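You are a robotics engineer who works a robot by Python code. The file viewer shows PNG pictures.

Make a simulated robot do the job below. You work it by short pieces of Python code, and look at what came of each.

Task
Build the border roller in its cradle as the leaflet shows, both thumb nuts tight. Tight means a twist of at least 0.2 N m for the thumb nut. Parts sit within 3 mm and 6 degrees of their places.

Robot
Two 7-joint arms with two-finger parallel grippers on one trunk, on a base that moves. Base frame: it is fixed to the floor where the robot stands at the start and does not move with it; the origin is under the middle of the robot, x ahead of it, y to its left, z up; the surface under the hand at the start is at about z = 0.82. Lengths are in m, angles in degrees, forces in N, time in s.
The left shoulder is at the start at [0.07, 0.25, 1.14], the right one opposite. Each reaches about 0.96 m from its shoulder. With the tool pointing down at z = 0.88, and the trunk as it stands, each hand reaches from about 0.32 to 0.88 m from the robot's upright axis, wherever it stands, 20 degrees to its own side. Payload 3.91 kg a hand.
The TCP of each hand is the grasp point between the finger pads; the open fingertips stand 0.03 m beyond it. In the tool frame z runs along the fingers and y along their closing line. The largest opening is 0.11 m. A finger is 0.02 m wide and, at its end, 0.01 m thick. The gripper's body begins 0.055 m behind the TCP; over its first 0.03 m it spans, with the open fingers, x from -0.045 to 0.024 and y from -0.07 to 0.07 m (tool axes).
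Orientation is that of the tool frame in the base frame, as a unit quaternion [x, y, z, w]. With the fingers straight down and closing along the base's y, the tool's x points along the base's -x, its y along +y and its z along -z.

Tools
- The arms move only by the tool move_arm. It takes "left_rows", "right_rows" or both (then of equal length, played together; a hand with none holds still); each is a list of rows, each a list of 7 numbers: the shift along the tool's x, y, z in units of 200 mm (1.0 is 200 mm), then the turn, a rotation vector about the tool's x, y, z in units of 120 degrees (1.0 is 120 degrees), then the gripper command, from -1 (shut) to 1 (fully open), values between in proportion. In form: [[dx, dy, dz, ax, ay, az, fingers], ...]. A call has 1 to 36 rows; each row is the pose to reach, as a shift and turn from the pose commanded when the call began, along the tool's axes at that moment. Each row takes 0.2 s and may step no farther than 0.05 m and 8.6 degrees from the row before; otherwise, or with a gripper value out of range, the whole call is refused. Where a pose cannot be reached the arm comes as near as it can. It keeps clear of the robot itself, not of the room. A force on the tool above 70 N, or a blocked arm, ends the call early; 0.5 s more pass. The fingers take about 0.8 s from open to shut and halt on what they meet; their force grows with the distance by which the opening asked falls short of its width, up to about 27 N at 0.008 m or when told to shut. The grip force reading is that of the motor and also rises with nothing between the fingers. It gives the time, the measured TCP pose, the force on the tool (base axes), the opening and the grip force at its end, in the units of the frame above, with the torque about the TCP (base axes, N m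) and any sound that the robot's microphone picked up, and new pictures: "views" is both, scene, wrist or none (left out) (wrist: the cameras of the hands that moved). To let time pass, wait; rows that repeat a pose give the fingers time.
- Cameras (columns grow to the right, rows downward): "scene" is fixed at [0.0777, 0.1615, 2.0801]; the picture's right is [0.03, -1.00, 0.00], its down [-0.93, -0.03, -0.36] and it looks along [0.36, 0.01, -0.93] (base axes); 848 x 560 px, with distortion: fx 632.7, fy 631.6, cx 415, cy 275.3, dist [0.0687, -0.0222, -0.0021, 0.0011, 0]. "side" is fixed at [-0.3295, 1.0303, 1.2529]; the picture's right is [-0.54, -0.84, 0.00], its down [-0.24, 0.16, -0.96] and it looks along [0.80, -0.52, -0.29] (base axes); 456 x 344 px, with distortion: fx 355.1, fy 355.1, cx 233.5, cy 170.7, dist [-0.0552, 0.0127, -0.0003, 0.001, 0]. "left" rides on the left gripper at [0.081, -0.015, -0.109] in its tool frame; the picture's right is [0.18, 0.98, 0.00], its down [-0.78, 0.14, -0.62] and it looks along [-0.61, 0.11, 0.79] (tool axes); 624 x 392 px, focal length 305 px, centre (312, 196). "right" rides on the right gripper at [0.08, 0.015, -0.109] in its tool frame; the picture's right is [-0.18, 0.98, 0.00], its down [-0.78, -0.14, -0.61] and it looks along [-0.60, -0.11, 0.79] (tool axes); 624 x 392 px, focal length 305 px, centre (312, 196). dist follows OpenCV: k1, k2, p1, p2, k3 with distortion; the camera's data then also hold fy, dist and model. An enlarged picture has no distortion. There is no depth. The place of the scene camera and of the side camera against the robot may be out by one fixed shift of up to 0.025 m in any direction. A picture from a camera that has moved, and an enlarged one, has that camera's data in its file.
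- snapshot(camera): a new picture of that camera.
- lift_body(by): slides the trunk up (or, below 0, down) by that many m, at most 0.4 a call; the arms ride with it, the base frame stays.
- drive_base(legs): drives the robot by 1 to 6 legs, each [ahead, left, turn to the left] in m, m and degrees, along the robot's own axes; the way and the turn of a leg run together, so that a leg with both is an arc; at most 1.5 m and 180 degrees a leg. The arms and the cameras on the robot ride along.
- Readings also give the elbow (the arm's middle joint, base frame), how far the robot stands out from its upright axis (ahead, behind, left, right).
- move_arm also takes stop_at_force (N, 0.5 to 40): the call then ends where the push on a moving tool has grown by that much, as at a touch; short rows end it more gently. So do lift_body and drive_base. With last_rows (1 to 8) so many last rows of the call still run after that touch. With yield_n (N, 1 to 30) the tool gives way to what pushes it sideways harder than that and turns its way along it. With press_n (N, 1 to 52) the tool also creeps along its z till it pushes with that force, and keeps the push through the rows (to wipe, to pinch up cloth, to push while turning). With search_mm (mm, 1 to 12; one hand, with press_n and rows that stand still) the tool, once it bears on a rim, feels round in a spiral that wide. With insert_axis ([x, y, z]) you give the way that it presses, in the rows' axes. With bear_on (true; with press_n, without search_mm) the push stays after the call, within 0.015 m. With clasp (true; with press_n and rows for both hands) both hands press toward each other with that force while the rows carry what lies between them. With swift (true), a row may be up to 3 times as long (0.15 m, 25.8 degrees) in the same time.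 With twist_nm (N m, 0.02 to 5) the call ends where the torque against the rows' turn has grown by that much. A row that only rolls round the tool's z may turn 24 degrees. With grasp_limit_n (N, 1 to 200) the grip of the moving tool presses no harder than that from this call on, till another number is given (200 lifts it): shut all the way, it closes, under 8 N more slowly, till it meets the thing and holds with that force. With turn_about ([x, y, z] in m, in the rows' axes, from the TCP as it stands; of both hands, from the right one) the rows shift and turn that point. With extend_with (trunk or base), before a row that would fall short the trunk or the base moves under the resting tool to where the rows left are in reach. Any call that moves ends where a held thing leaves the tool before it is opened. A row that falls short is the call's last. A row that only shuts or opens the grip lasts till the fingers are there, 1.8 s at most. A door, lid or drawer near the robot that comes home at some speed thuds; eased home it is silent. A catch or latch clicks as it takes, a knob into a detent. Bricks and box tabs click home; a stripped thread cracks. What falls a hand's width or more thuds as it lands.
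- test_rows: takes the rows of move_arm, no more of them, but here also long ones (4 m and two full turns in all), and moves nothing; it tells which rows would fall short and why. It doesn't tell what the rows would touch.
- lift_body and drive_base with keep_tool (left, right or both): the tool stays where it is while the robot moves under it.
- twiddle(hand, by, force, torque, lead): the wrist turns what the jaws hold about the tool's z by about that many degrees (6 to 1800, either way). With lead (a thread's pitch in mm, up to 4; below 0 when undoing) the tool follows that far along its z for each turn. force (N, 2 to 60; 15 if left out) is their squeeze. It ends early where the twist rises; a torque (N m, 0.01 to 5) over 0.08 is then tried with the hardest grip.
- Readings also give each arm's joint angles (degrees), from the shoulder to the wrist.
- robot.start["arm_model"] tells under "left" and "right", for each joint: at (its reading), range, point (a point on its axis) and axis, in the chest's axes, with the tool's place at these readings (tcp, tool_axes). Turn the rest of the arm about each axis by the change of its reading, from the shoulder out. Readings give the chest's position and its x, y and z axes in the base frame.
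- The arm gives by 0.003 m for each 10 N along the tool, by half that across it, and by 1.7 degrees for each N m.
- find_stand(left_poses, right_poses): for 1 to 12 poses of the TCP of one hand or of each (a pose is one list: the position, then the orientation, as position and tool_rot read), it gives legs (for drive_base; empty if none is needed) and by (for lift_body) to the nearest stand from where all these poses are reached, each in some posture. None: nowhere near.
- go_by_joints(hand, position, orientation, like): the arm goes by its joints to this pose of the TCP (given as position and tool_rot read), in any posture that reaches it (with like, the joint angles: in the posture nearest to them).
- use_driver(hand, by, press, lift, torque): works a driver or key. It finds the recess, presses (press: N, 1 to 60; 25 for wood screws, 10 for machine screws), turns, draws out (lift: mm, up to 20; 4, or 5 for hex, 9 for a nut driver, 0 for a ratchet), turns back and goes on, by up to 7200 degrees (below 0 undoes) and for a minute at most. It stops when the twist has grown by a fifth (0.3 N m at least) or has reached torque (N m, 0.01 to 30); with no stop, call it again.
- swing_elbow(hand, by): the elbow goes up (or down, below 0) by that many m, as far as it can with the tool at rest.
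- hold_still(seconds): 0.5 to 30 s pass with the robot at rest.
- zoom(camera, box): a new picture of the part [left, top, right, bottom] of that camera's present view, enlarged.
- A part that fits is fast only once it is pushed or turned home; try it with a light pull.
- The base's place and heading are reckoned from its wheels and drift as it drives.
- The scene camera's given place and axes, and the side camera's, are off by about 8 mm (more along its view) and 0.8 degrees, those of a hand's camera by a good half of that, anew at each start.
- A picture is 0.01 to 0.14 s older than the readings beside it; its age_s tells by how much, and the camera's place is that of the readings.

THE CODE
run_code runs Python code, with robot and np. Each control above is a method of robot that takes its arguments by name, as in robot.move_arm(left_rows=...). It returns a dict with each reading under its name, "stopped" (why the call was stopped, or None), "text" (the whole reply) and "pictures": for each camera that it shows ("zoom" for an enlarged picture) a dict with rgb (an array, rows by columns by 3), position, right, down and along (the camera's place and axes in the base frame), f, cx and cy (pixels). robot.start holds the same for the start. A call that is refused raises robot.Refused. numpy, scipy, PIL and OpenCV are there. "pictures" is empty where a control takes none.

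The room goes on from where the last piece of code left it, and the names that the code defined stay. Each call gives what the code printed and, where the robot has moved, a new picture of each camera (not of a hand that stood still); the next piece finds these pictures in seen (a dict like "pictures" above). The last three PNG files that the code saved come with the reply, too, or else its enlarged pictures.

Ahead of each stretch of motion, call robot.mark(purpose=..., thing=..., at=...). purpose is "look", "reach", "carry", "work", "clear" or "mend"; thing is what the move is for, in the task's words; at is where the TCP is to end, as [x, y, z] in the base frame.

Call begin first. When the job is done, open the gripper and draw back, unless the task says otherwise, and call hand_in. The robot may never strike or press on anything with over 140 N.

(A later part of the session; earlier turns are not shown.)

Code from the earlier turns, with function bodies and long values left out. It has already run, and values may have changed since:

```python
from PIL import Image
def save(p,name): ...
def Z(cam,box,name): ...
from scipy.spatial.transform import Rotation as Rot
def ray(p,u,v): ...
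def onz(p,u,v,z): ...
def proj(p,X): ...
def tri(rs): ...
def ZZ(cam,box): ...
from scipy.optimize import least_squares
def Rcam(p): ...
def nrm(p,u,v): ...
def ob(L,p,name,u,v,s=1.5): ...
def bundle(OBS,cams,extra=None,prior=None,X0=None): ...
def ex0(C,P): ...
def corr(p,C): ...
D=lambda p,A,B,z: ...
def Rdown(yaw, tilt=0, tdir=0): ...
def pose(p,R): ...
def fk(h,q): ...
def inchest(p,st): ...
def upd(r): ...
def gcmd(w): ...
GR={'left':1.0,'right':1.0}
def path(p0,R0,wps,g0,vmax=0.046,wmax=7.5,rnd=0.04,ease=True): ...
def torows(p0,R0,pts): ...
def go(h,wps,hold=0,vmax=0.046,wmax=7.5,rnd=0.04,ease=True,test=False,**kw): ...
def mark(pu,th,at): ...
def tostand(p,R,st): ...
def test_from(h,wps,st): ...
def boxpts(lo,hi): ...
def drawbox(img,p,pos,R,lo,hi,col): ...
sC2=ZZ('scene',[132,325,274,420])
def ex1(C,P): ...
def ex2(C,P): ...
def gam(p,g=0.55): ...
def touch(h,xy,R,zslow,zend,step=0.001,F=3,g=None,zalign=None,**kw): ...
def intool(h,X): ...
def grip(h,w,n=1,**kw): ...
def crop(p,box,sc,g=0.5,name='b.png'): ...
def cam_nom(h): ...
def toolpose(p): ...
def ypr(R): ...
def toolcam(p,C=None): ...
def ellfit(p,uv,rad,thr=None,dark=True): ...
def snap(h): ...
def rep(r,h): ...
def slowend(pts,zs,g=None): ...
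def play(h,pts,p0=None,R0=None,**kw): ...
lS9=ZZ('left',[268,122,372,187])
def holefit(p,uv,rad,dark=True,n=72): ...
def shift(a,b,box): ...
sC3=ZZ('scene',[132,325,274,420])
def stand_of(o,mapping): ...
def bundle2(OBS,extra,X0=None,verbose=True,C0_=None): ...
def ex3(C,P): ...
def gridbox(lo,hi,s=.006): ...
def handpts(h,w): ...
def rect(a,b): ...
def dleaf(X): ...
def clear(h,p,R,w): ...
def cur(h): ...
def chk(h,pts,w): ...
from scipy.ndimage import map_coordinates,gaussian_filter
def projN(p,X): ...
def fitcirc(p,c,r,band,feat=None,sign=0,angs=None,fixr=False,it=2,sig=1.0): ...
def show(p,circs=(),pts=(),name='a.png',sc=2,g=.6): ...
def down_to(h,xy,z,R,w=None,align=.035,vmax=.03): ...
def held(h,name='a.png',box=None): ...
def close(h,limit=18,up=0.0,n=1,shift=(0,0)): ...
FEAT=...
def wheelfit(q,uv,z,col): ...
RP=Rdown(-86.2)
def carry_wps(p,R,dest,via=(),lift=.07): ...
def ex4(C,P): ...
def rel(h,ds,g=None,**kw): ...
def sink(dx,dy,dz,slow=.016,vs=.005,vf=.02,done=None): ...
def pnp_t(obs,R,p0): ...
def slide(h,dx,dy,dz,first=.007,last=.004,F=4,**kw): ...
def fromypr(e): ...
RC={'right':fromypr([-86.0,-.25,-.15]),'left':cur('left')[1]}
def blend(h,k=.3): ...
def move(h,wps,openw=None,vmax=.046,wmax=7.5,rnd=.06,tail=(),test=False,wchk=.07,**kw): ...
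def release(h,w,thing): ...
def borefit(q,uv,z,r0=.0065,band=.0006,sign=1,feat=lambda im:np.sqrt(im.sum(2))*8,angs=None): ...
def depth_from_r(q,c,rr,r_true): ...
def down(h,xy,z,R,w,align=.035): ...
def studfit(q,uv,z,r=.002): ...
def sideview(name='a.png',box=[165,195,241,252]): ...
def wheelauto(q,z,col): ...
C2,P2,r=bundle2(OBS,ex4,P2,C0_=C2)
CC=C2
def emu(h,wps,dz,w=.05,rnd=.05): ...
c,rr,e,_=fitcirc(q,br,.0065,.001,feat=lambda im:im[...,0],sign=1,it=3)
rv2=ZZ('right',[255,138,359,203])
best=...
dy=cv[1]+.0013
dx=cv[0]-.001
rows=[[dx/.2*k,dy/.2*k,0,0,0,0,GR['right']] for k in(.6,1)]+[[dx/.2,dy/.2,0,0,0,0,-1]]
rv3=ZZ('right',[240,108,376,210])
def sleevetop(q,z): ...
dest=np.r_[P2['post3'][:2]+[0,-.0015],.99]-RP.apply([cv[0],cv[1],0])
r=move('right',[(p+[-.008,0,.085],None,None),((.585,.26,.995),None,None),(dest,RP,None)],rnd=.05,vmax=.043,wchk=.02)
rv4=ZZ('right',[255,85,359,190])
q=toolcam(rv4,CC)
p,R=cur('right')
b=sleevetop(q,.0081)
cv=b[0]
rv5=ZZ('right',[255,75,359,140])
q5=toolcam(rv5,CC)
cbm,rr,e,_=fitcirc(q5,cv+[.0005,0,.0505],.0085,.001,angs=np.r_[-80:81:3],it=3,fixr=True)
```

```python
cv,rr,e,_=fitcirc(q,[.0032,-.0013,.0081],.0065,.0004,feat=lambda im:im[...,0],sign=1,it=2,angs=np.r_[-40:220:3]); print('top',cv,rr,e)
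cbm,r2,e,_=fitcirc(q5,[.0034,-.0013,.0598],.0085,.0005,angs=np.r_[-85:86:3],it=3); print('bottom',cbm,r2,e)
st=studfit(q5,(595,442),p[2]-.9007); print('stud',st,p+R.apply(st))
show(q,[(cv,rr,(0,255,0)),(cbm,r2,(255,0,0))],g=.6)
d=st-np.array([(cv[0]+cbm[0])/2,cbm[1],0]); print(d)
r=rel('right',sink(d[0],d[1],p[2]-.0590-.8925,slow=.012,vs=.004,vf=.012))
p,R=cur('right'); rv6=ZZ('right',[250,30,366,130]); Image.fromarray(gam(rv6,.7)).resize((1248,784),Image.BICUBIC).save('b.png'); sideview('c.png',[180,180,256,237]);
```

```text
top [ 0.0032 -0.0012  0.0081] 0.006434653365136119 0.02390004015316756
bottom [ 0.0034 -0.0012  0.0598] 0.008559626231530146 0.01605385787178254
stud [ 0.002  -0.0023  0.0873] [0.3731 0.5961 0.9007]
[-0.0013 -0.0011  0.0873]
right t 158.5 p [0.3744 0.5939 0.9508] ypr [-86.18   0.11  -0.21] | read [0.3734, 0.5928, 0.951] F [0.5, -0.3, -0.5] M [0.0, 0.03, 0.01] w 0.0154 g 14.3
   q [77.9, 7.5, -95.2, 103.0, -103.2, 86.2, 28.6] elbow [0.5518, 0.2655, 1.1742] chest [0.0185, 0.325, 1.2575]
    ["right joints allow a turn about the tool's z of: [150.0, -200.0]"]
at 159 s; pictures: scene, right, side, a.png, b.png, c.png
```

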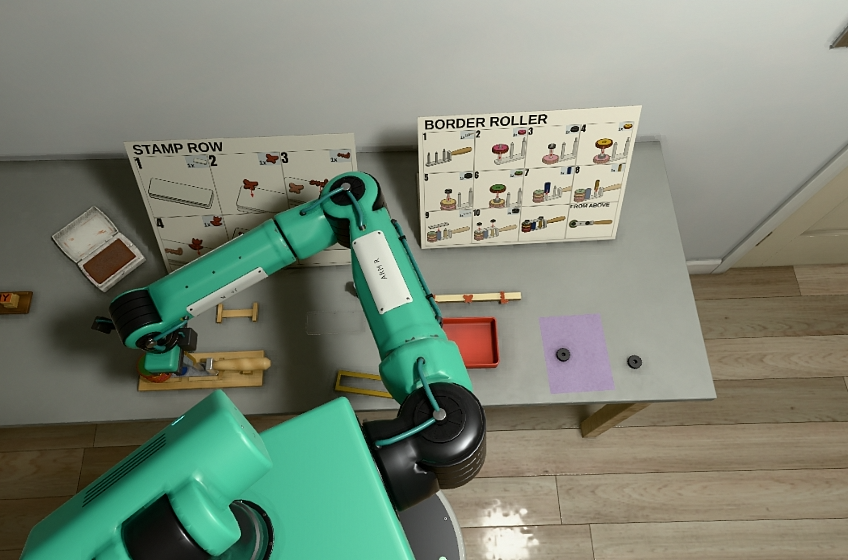

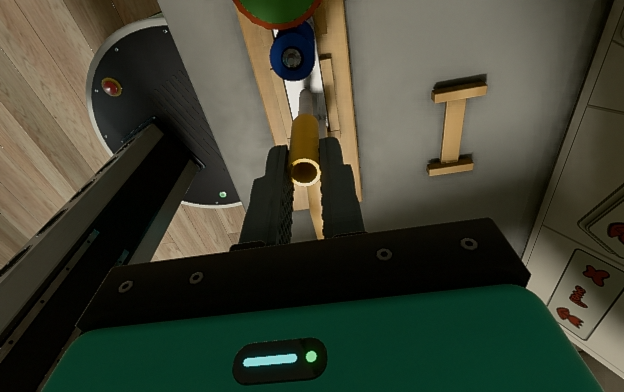

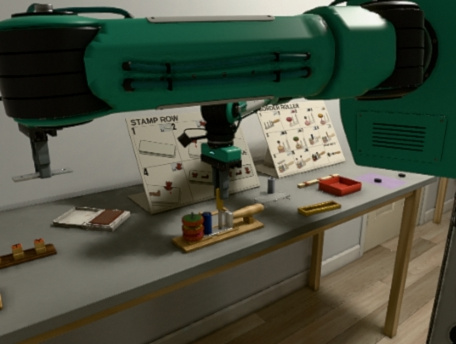

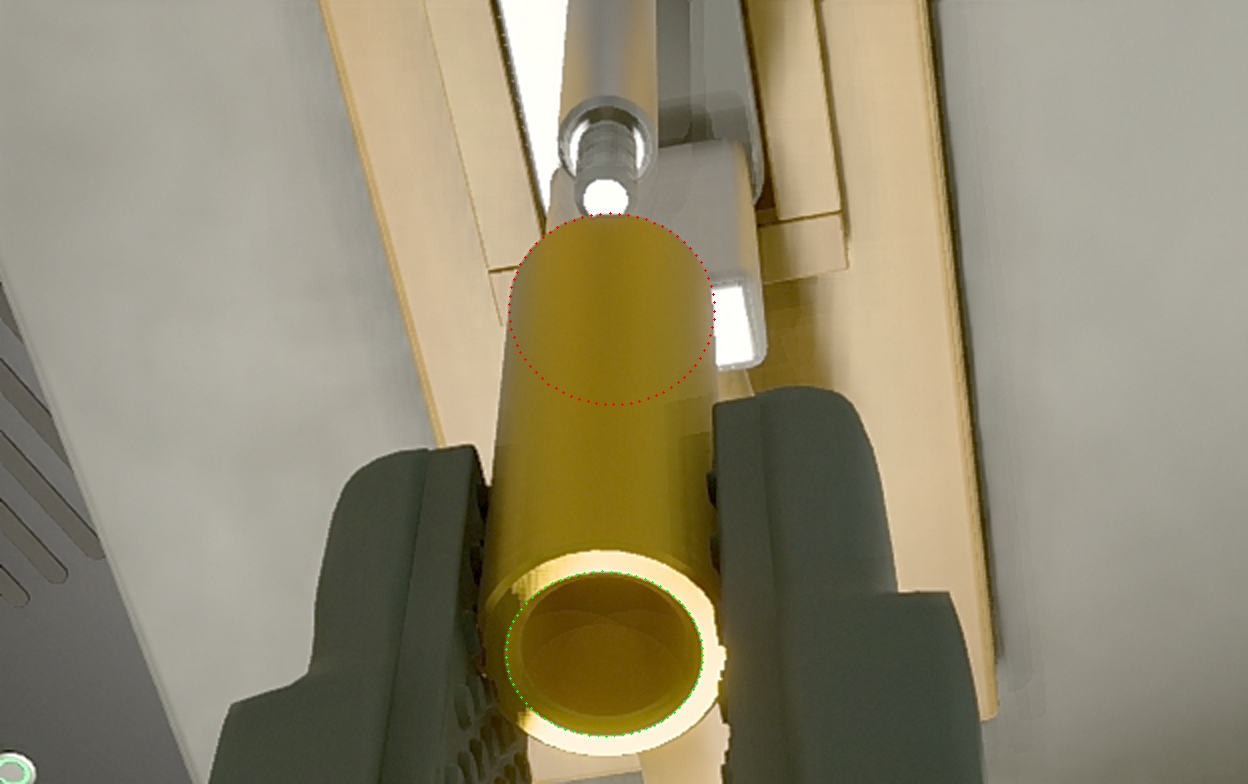

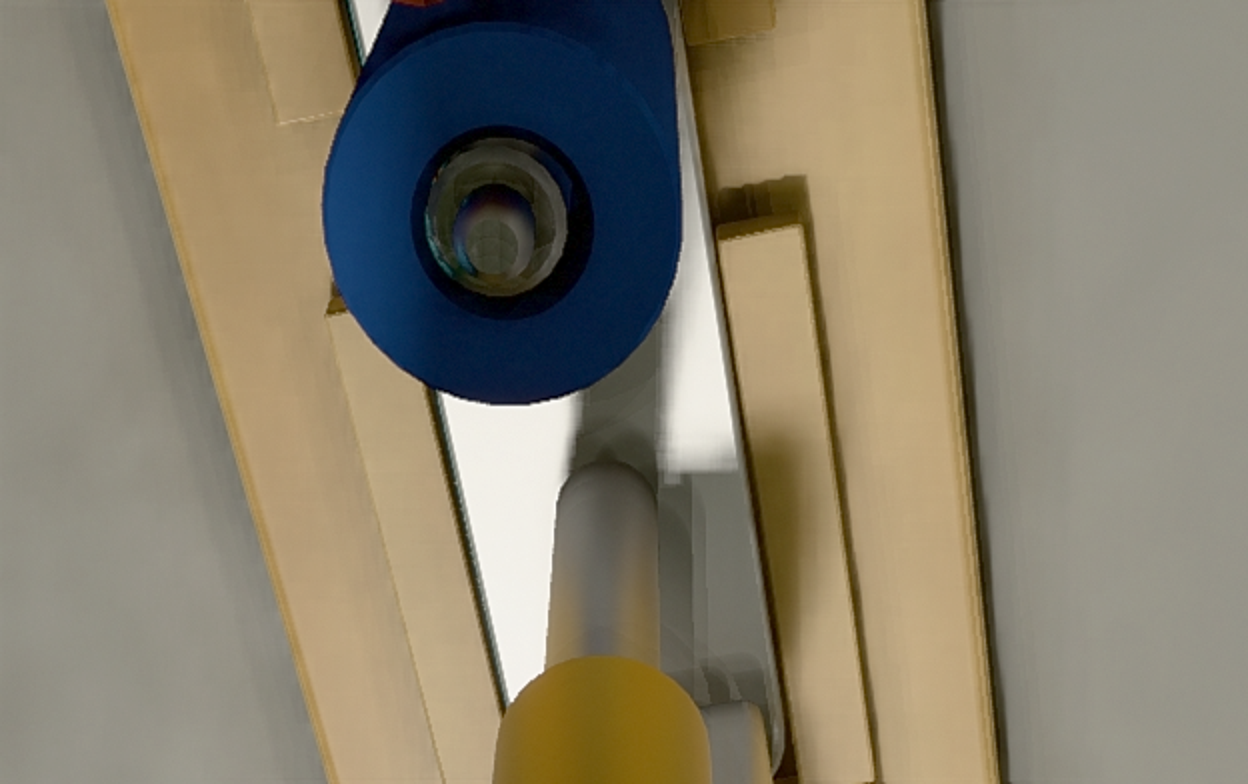

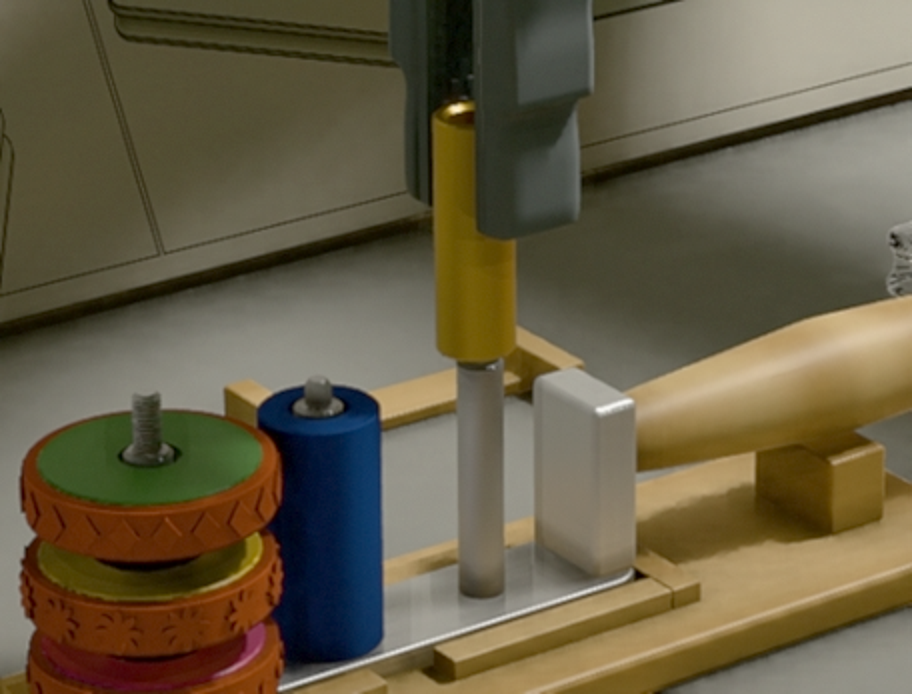

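```python
q=toolcam(rv6,CC); s2,rr,e,_=fitcirc(q,onz(q,497/2,217/2,p[2]-.8873),.005,.0004,fixr=True,it=2); print(s2,e,'-> post3',s2-[.04,0,0], 'd',s2-[.04,0,0]-[.0033,-.0012,0])
d=s2-[.04,0,0]-[.0033,-.0012,0]; dx=(d[0]-.00095)/2; dy=d[1]/2
assert abs(dx)<.002 and abs(dy)<.001
mark('work','brass sleeve',(p[0],p[1],.895))
r=slide('right',dx,dy,.061,first=.011,last=.008,F=7); sideview();
```

```text
[ 0.0431 -0.0012  0.0635] 0.0315001583493478 -> post3 [ 0.0031 -0.0012  0.0635] d [-0.0002  0.      0.0635]
right t 163.7 p [0.3754 0.5933 0.895 ] ypr [-86.11   0.28  -0.31] | read [0.3739, 0.5918, 0.8959] F [-0.9, 0.0, -0.1] M [0.02, 0.05, 0.0] w 0.0155 g 13.7
   q [73.8, 7.1, -98.9, 99.8, -107.9, 82.4, 27.2] elbow [0.5455, 0.2675, 1.1424] chest [0.0182, 0.3248, 1.2574]
    ["right joints allow a turn about the tool's z of: [170.0, -200.0]", "stopped in row 23 (right hand): the force on the tool changed by as much as was asked; the commanded pose now lies on the row's line, as far along as the tool got"]
at 164 s; pictures: scene, right, side, a.png
```

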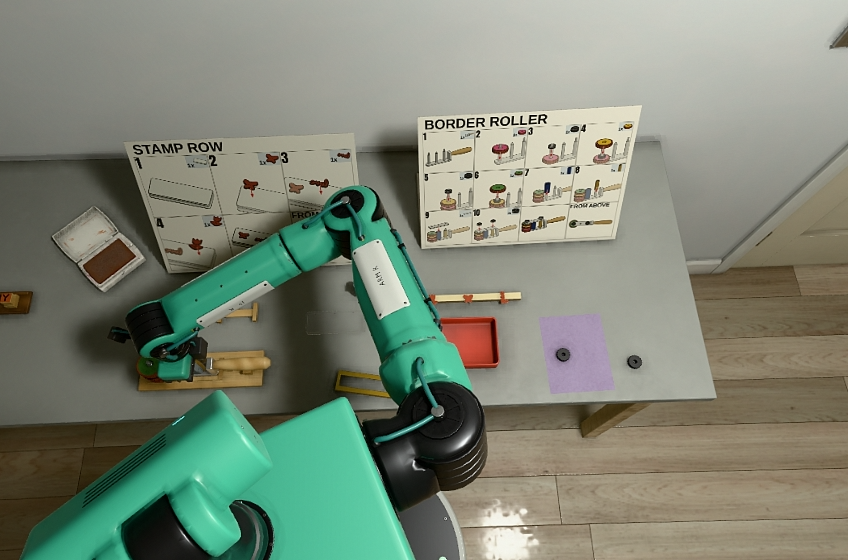

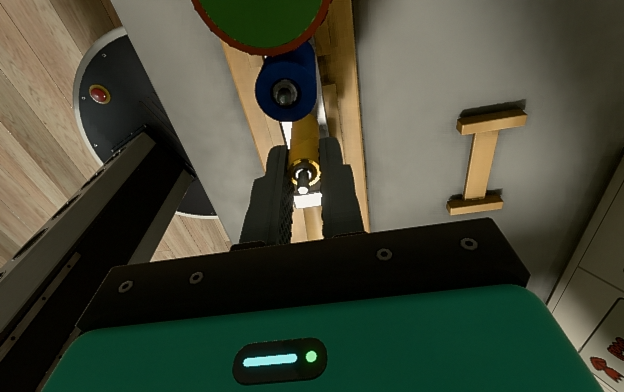

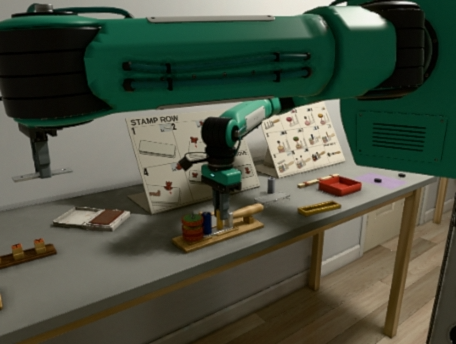

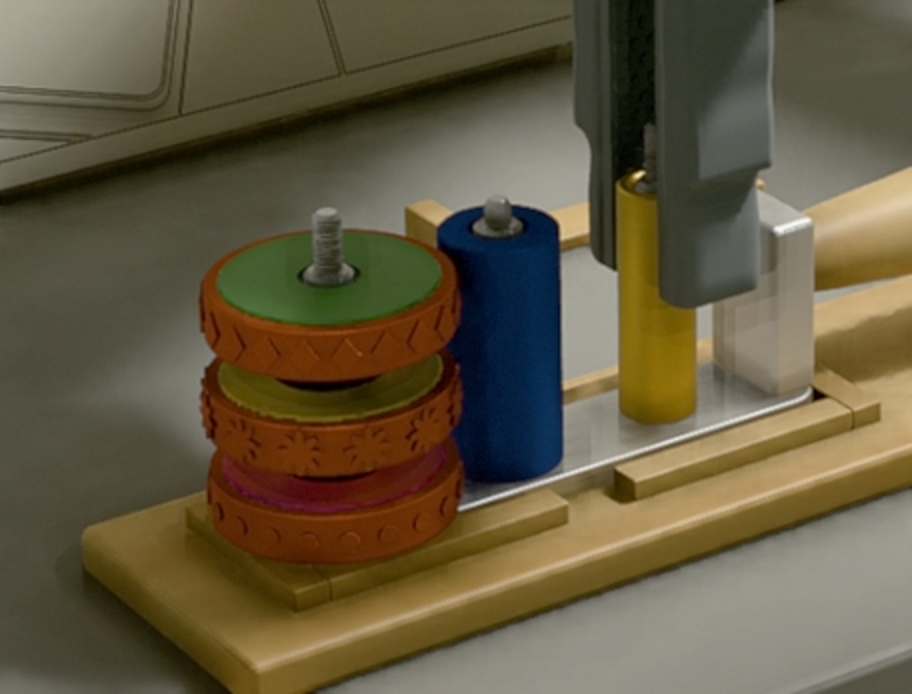

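```python
release('right',.027,'brass sleeve')
p,R=cur('right'); n1=P2['nut1']; Rn=Rdown(-86.2)
mark('reach','first thumb nut',np.r_[n1[:2],.85])
r=move('right',[(np.r_[p[:2],.995],None,.028),((.49,.28,1.01),None,.036),((.48,-.02,.975),Rn,.04),(np.r_[n1[:2],.915],Rn,.04)],rnd=.05,wchk=.04)
sideview('b.png');
sC6=ZZ('scene',[132,325,274,420]); print('cradle',shift(sC3,sC6,(600,300,790,380)),'handle end',shift(sC3,sC6,(770,180,830,270))); Image.fromarray(sC6['rgb']).resize((1696,1130),Image.BICUBIC).save('a.png')
```

```text
open 0.0276 [0.2, 0.1, -0.7] None
21 every row is in reach leaflets [0.1904 0.1633]
right t 169.6 p [ 0.4241 -0.1217  0.9145] ypr [-85.93  -0.09  -0.26] | read [0.4225, -0.1233, 0.916] F [0.4, 0.5, -0.6] M [0.04, -0.04, -0.04] w 0.0397 g 0.0
   q [73.5, 124.5, -111.7, 128.0, -105.9, 56.6, -61.6] elbow [0.1491, -0.2663, 1.3178] chest [0.0164, 0.3205, 1.2612]
    ["right joints allow a turn about the tool's z of: [250.0, -110.0]"]
cradle [-0.02  0.03  1.  ] handle end [ 1.26 -1.95  0.99]
at 170 s; pictures: scene, right, side, b.png, a.png
```

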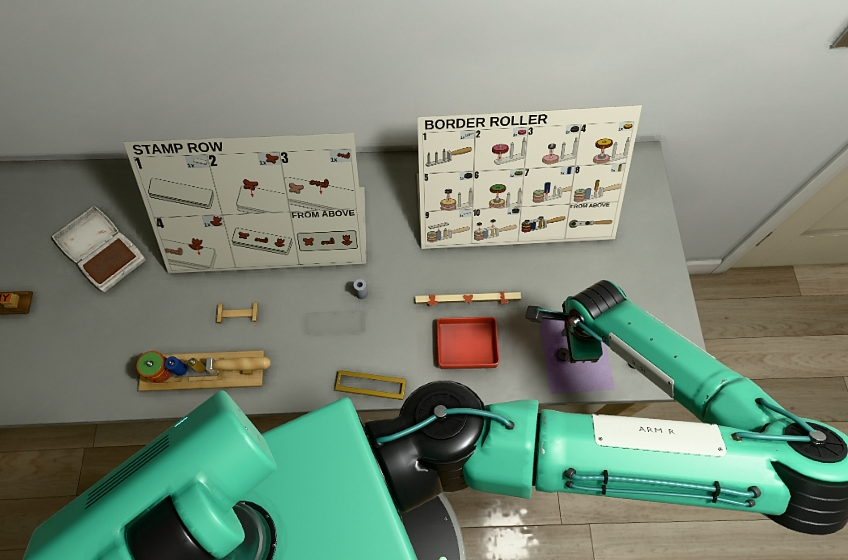

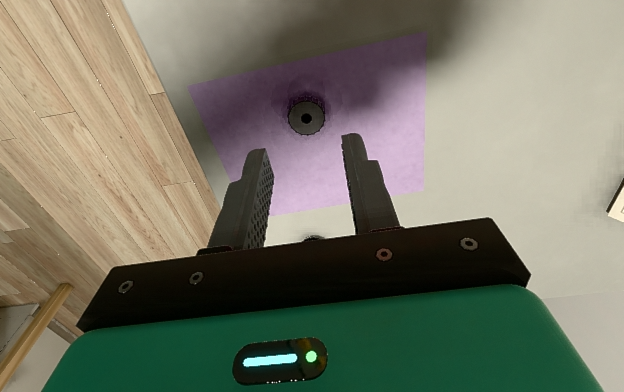

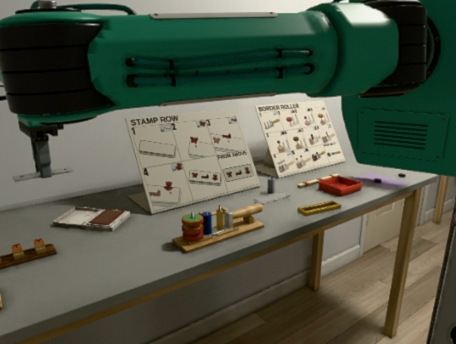

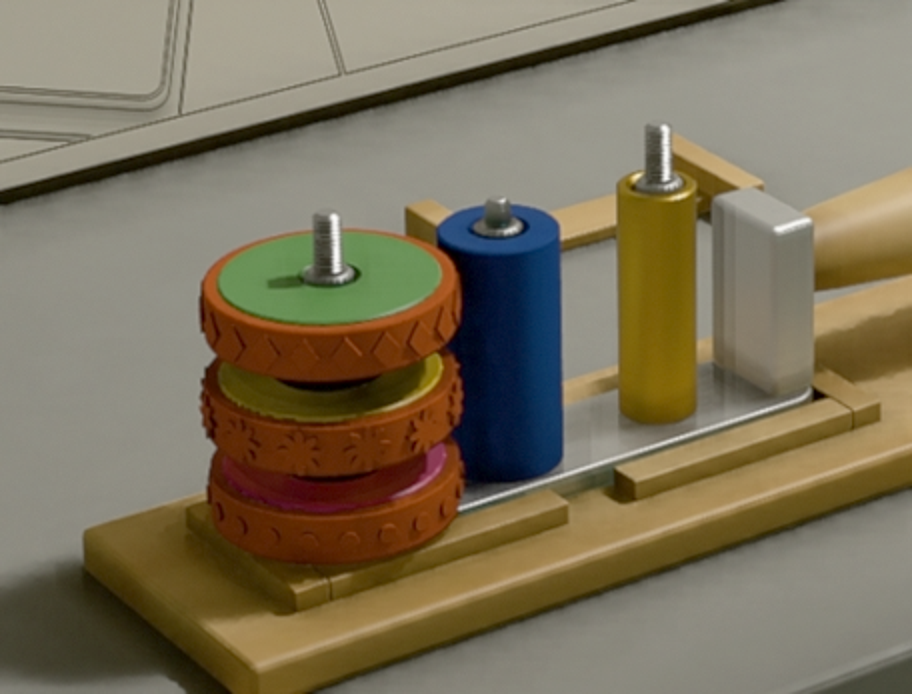

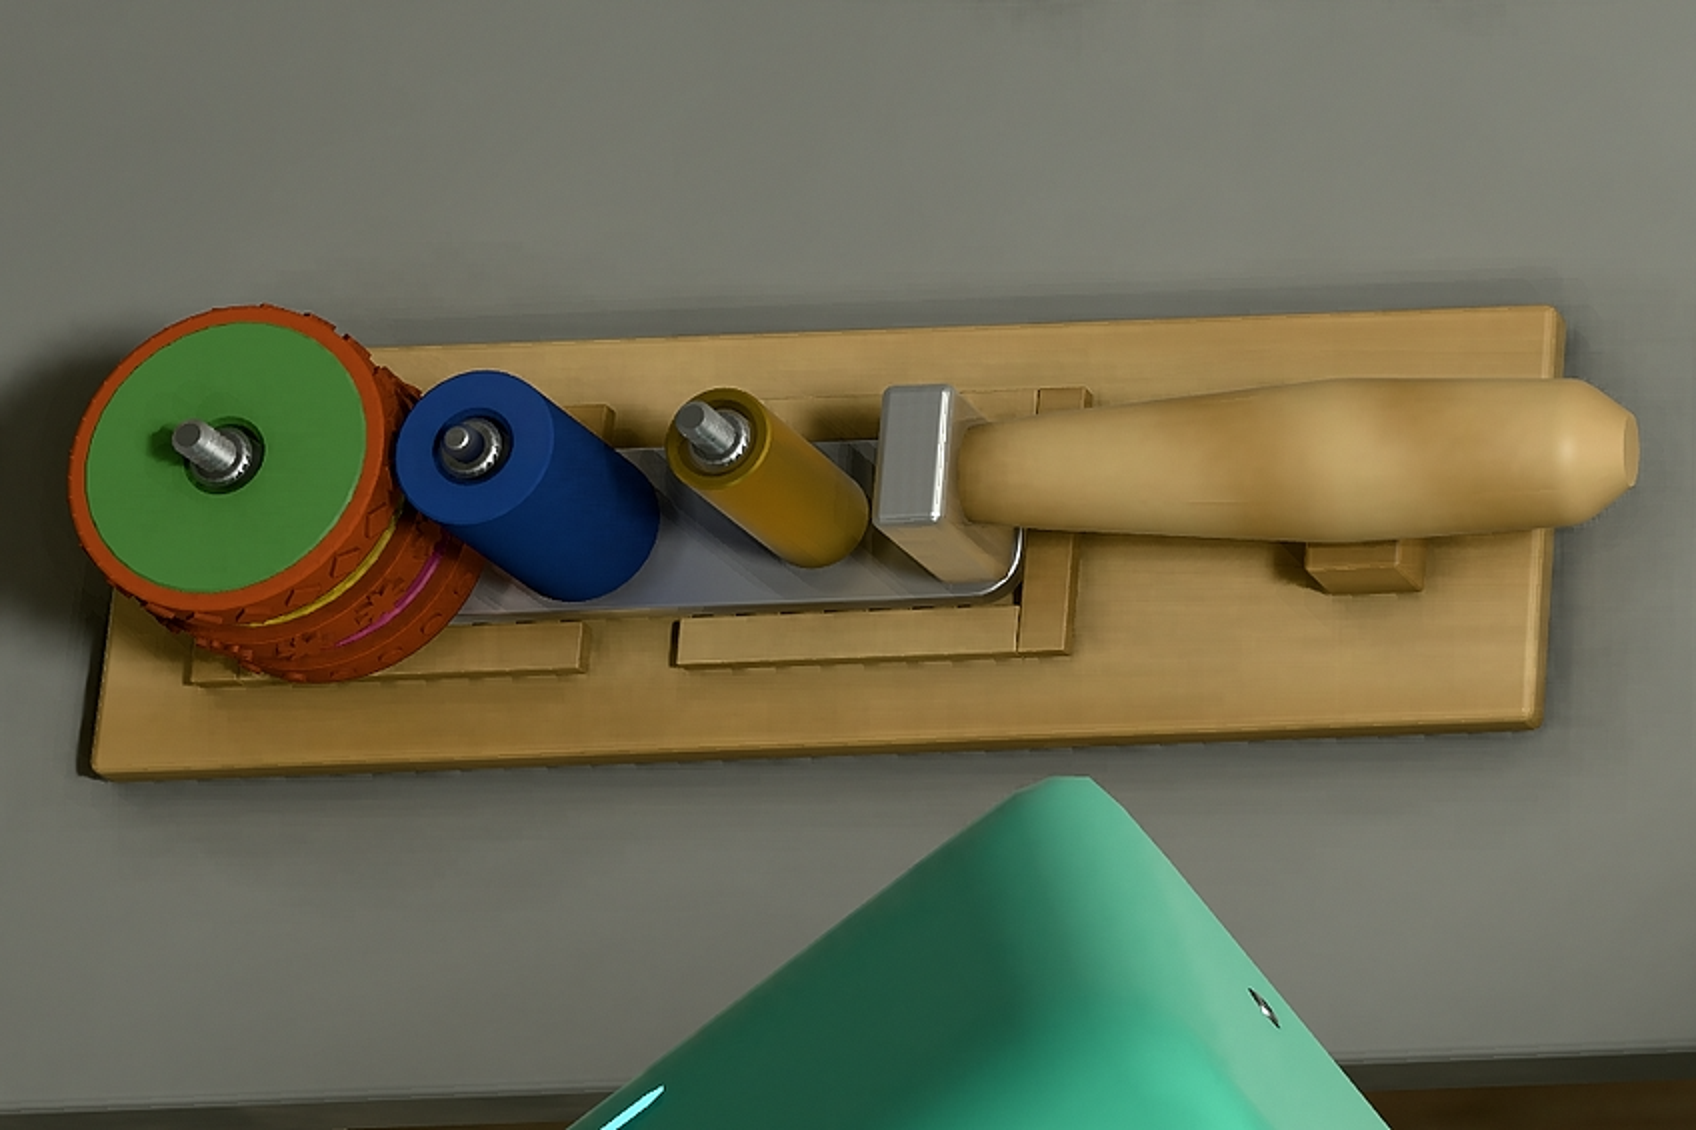

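```python
q=corr(sC6,CC); q0=corr(sC2,CC); PN={}
for n,uv,uv0 in(('post1',(92.8,216.8),(93,220)),('post2',(227.8,217.3),(226,220)),('post3',(345.8,207.3),(345,211))):
    PN[n]=P2[n]+onz(q,*uv,P2[n][2])-onz(q0,*uv0,P2[n][2]); print(n,PN[n])
dv=PN['post1']-PN['post3']; print('yaw',np.degrees(np.arctan2(dv[1],dv[0]))-180)
LH=[[278,52,382,117],[262,128,366,193],[250,180,354,245]]
def plateholes(show_=True):
    out=[];ims=[]
    for box,x in zip(LH,(.038,-.002,-.042)):
        pic=ZZ('left',box); q=toolcam(pic,CC); best=None
        for dx in np.arange(-.003,.0031,.001):
            c,rr,e,_=fitcirc(q,[x+dx,-.0008,.0295],.0036,.0005,it=2,feat=lambda im:np.sqrt(im.sum(2))*8,sign=1)
            th=np.radians(np.arange(0,360,5.)); U=np.c_[np.cos(th),np.sin(th),0*th]; F=np.sqrt(pic['rgb'].astype(float).sum(2))
            a=projN(q,c+U*(rr+.0003)); b=projN(q,c+U*(rr-.0003)); sc=np.percentile(map_coordinates(F,a.T[::-1],order=1)-map_coordinates(F,b.T[::-1],order=1),35)
            if best is None or sc>best[0]: best=(sc,c,rr,e)
        print(best); out.append(best[1]); show(q,[(best[1],best[2],(255,0,0))],name='t.png',sc=1,g=.8); ims.append(np.array(Image.open('t.png'))[:,150:480])
    Image.fromarray(np.hstack(ims)).save('t.png'); return np.array(out)
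HL=plateholes(); print(np.linalg.norm(HL[0]-HL[1]),np.linalg.norm(HL[1]-HL[2]))
print(cur('left')[0],ypr(cur('left')[1]))
```

```text
post1 [0.3692 0.6786 0.9008]
post2 [0.3722 0.638  0.894 ]
post3 [0.3749 0.5984 0.9007]
yaw -85.91568799638198
(np.float64(0.028866357608157672), array([ 0.035 , -0.0008,  0.0295]), np.float64(0.0035381404812151822), 0.06469762635200946)
(np.float64(8.070090387524715), array([-0.0011, -0.0005,  0.0295]), np.float64(0.004017224757756236), 0.01142595352355193)
(np.float64(9.159568567987355), array([-0.0415, -0.0006,  0.0295]), np.float64(0.003973626412682143), 0.02796340561149354)
0.03606765874007902 0.040392125034332725
[0.4247 0.9725 1.061 ] [-82.93  -0.15   0.2 ]
at 170 s; pictures: t.png
```

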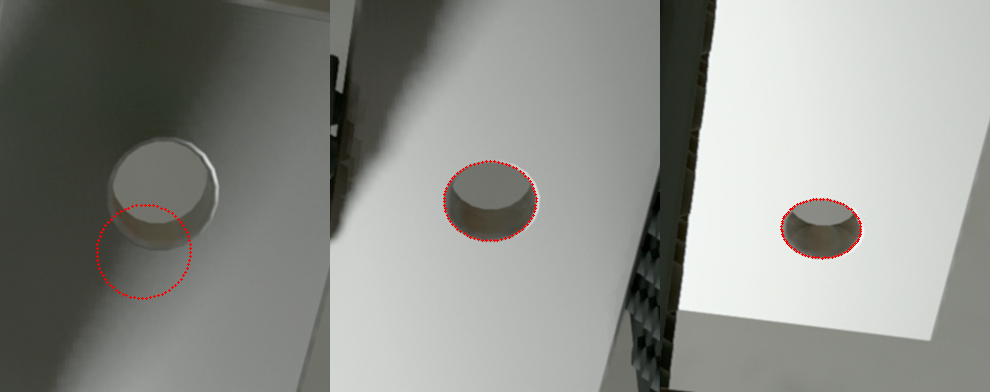

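```python
Q=[toolcam(ZZ('left',b),CC) for b in LH]; UV=[(313.5,193.5),(312,200.5),(311.5,228.5)]
def fn(x):
    c=x[:3]; u=Rot.from_euler('zy',x[3:5]).apply([1,0,0])
    return np.concatenate([proj(q,c+u*s)-uv for q,uv,s in zip(Q,UV,(.04,0,-.04))]+[[x[4]/np.radians(.5)*.5]])
s=least_squares(fn,[0,0,.03,0,0],x_scale=1e-3); print(s.x[:3],np.degrees(s.x[3:]),np.round(s.fun,2))
cp=s.x[:3]; yawp=np.degrees(s.x[3])
RL=Rdown(-85.95+yawp)
RC['left']=fromypr([-82.85,-.15,.1])
p,R=cur('left'); dest=np.r_[PN['post2'][:2],1.008]-RL.apply([cp[0],cp[1],0])
print(dest); move('left',[(dest,RL,None)],vmax=.03,test=True);
```

```text
[ 0.     -0.0006  0.0279] [ 0.2097 -0.0233] [ 0.14  0.03 -0.33 -0.06  0.19  0.03 -0.02]
[0.3727 0.638  1.008 ]
14 every row is in reach leaflets [0.5411 0.2177]
at 170 s; pictures: scene, side, 471_zoom.png, 472_zoom.png, 473_zoom.png
```

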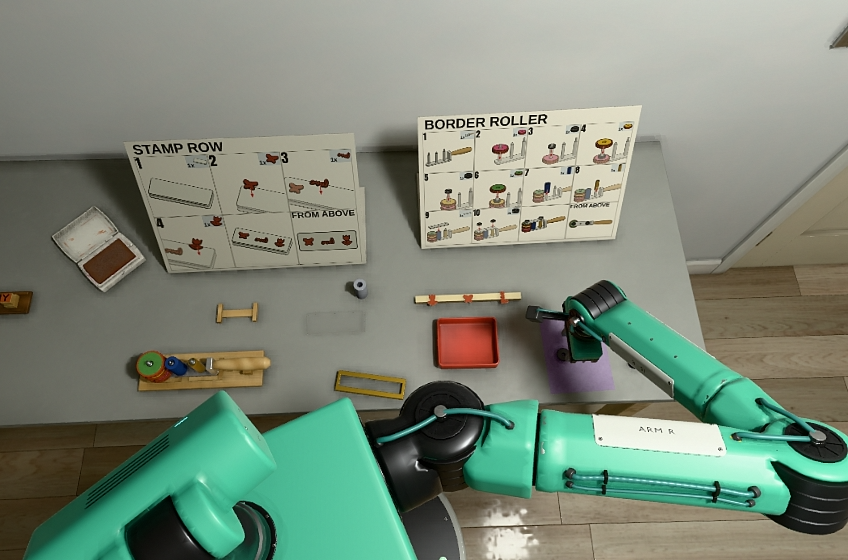

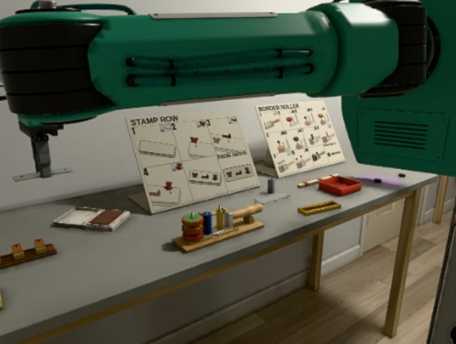

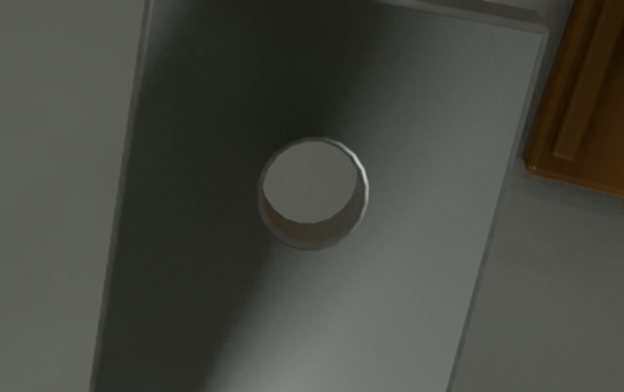

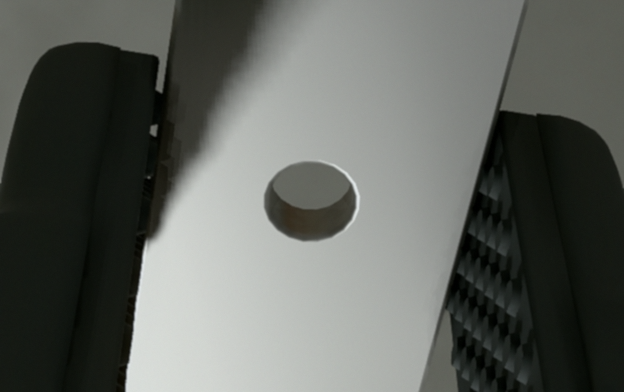

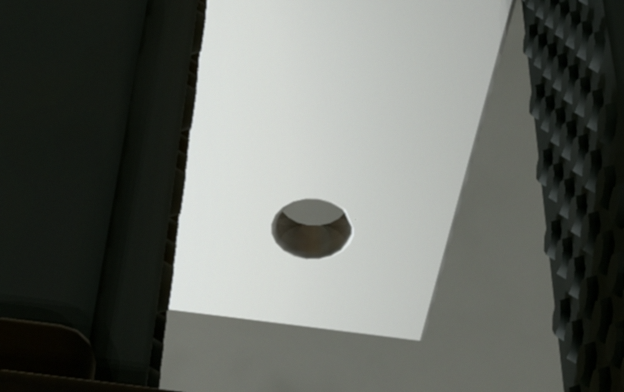

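```python
RL=Rdown(-85.88)
mark('carry','top plate of the border roller',(dest[0],dest[1],.92))
r=move('left',[(dest,RL,None)],vmax=.03)
p,R=cur('left'); lw=ZZ('left',[280,5,384,70]); q=toolcam(lw,CC)
show(q,[(R.inv().apply(PN['post1']-p),.002,(255,0,0))],g=.7)
a3=ZZ('left',[268,122,372,187]); print(shift(lS9,a3,(220,185,335,285))); save(snap('left'),'b.png')
```

```text
14 every row is in reach leaflets [0.541  0.2177]
left t 173.4 p [0.3726 0.6381 1.0068] ypr [-85.87   0.16   0.13] | read [0.3714, 0.6397, 1.005] F [-0.1, -0.2, -0.7] M [0.01, 0.0, -0.01] w 0.0277 g 13.5
   q [77.7, 40.4, -86.5, 121.6, 79.6, -91.3, -30.6] elbow [0.1422, 0.9299, 1.1934] chest [0.0176, 0.3204, 1.2588]
    ["left joints allow a turn about the tool's z of: [140.0, -210.0]"]
[-0.37  0.71  0.96]
at 173 s; pictures: scene, left, side, a.png, b.png
```

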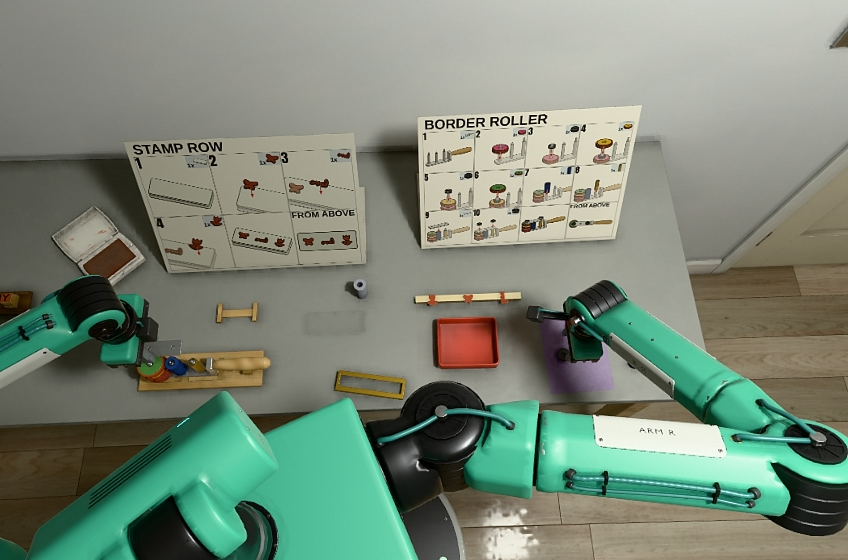

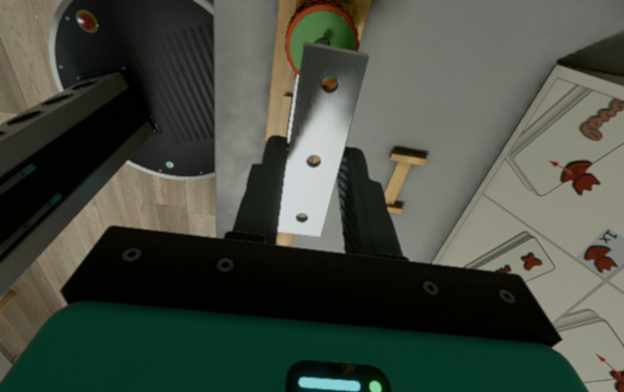

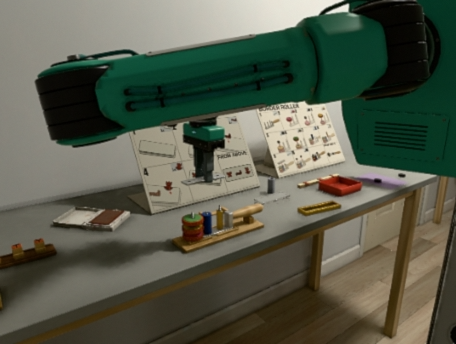

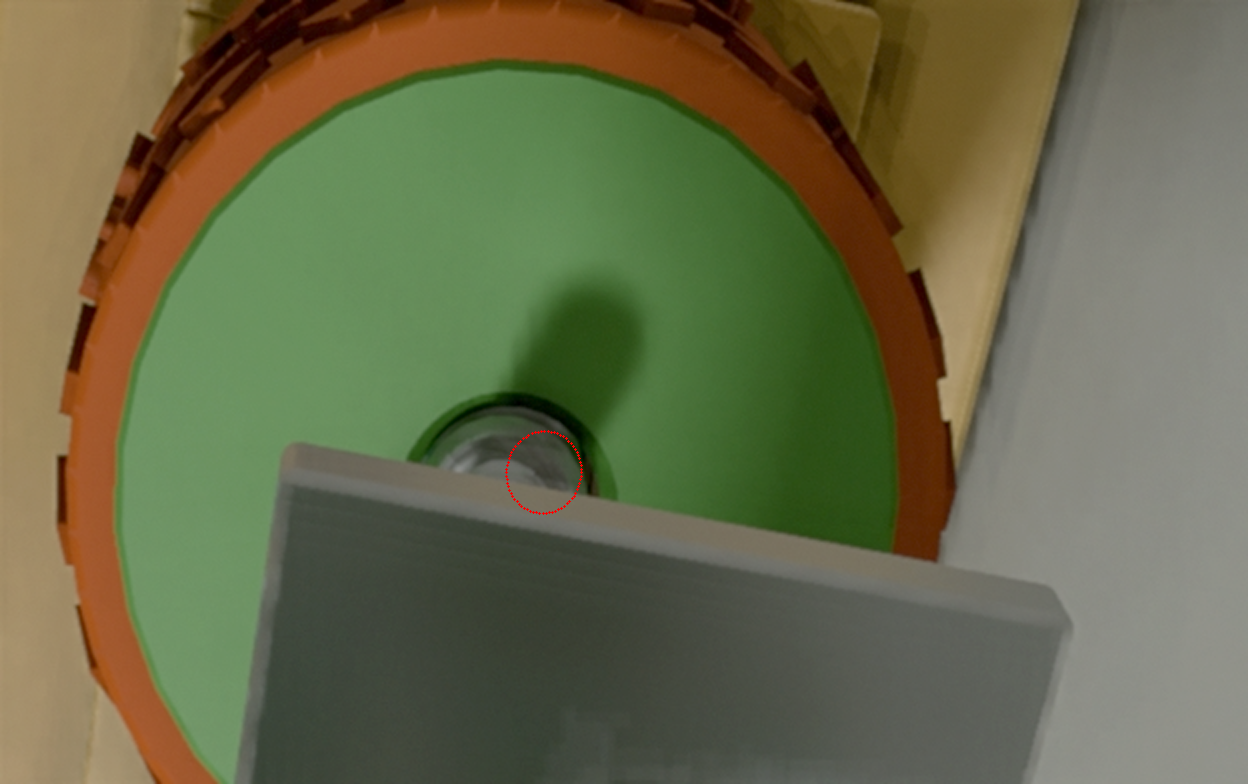

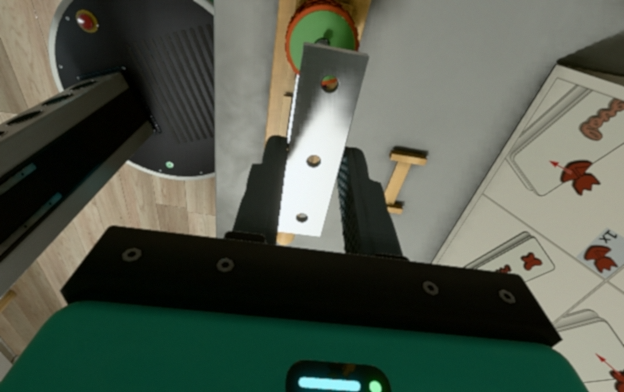

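```python
zg=p[2]-.8862
cg,rr,e,_=fitcirc(q,onz(q,507/2,490/2,zg),.0225,.0012,feat=FEAT['green'],sign=-1,angs=np.r_[-125:91:3],it=3); print('wheel',cg,rr,e,depth_from_r(q,cg,rr,.02248))
s1,r2,e2,_=fitcirc(q,cg+[0,0,-.001],.005,.0006,angs=np.r_[-60:65:4],it=3,fixr=True,feat=lambda im:im[...,2],sign=-1); print('shoulder',s1,e2, 'by readings',R.inv().apply(PN['post1']-p))
show(q,[(cg,rr,(0,0,255)),(s1,.005,(255,0,0))],g=.7)
h1=cp+[.04,0,0]; d=s1-h1; print(d, 'tilt drift',R.inv().apply([0,0,-.07]))
dz=p[2]-.0319-.9045
r=rel('left',sink(d[0],d[1],dz,slow=.008,vs=.004,vf=.016))
p,R=cur('left'); L1=[ZZ('left',b) for b in LH]
Image.fromarray(np.hstack([gam(x,.7)[:,150:480] for x in L1])).resize((1485,588),Image.BICUBIC).save('b.png'); sideview('c.png',[172,185,248,242]);
```

```text
wheel [ 0.035  -0.0008  0.1206] 0.022444551164176797 0.024260674654159403 [ 0.0349 -0.0008  0.121 ]
shoulder [ 0.0353 -0.0012  0.1196] 0.024078105198905502 by readings [ 0.0404 -0.0002  0.1062]
[-0.0047 -0.0007  0.0917] tilt drift [-0.0002  0.0002  0.07  ]
left t 175.4 p [0.3709 0.6334 0.9363] ypr [-85.74  -0.     0.31] | read [0.3702, 0.6346, 0.9348] F [0.3, 0.5, -0.6] M [0.01, -0.01, 0.0] w 0.0277 g 13.1
   q [71.3, 39.5, -90.5, 119.3, 71.0, -86.4, -31.0] elbow [0.1386, 0.9221, 1.1566] chest [0.0175, 0.3203, 1.2588]
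    ["left joints allow a turn about the tool's z of: [140.0, -220.0]"]
at 175 s; pictures: scene, left, side, a.png, b.png, c.png
```

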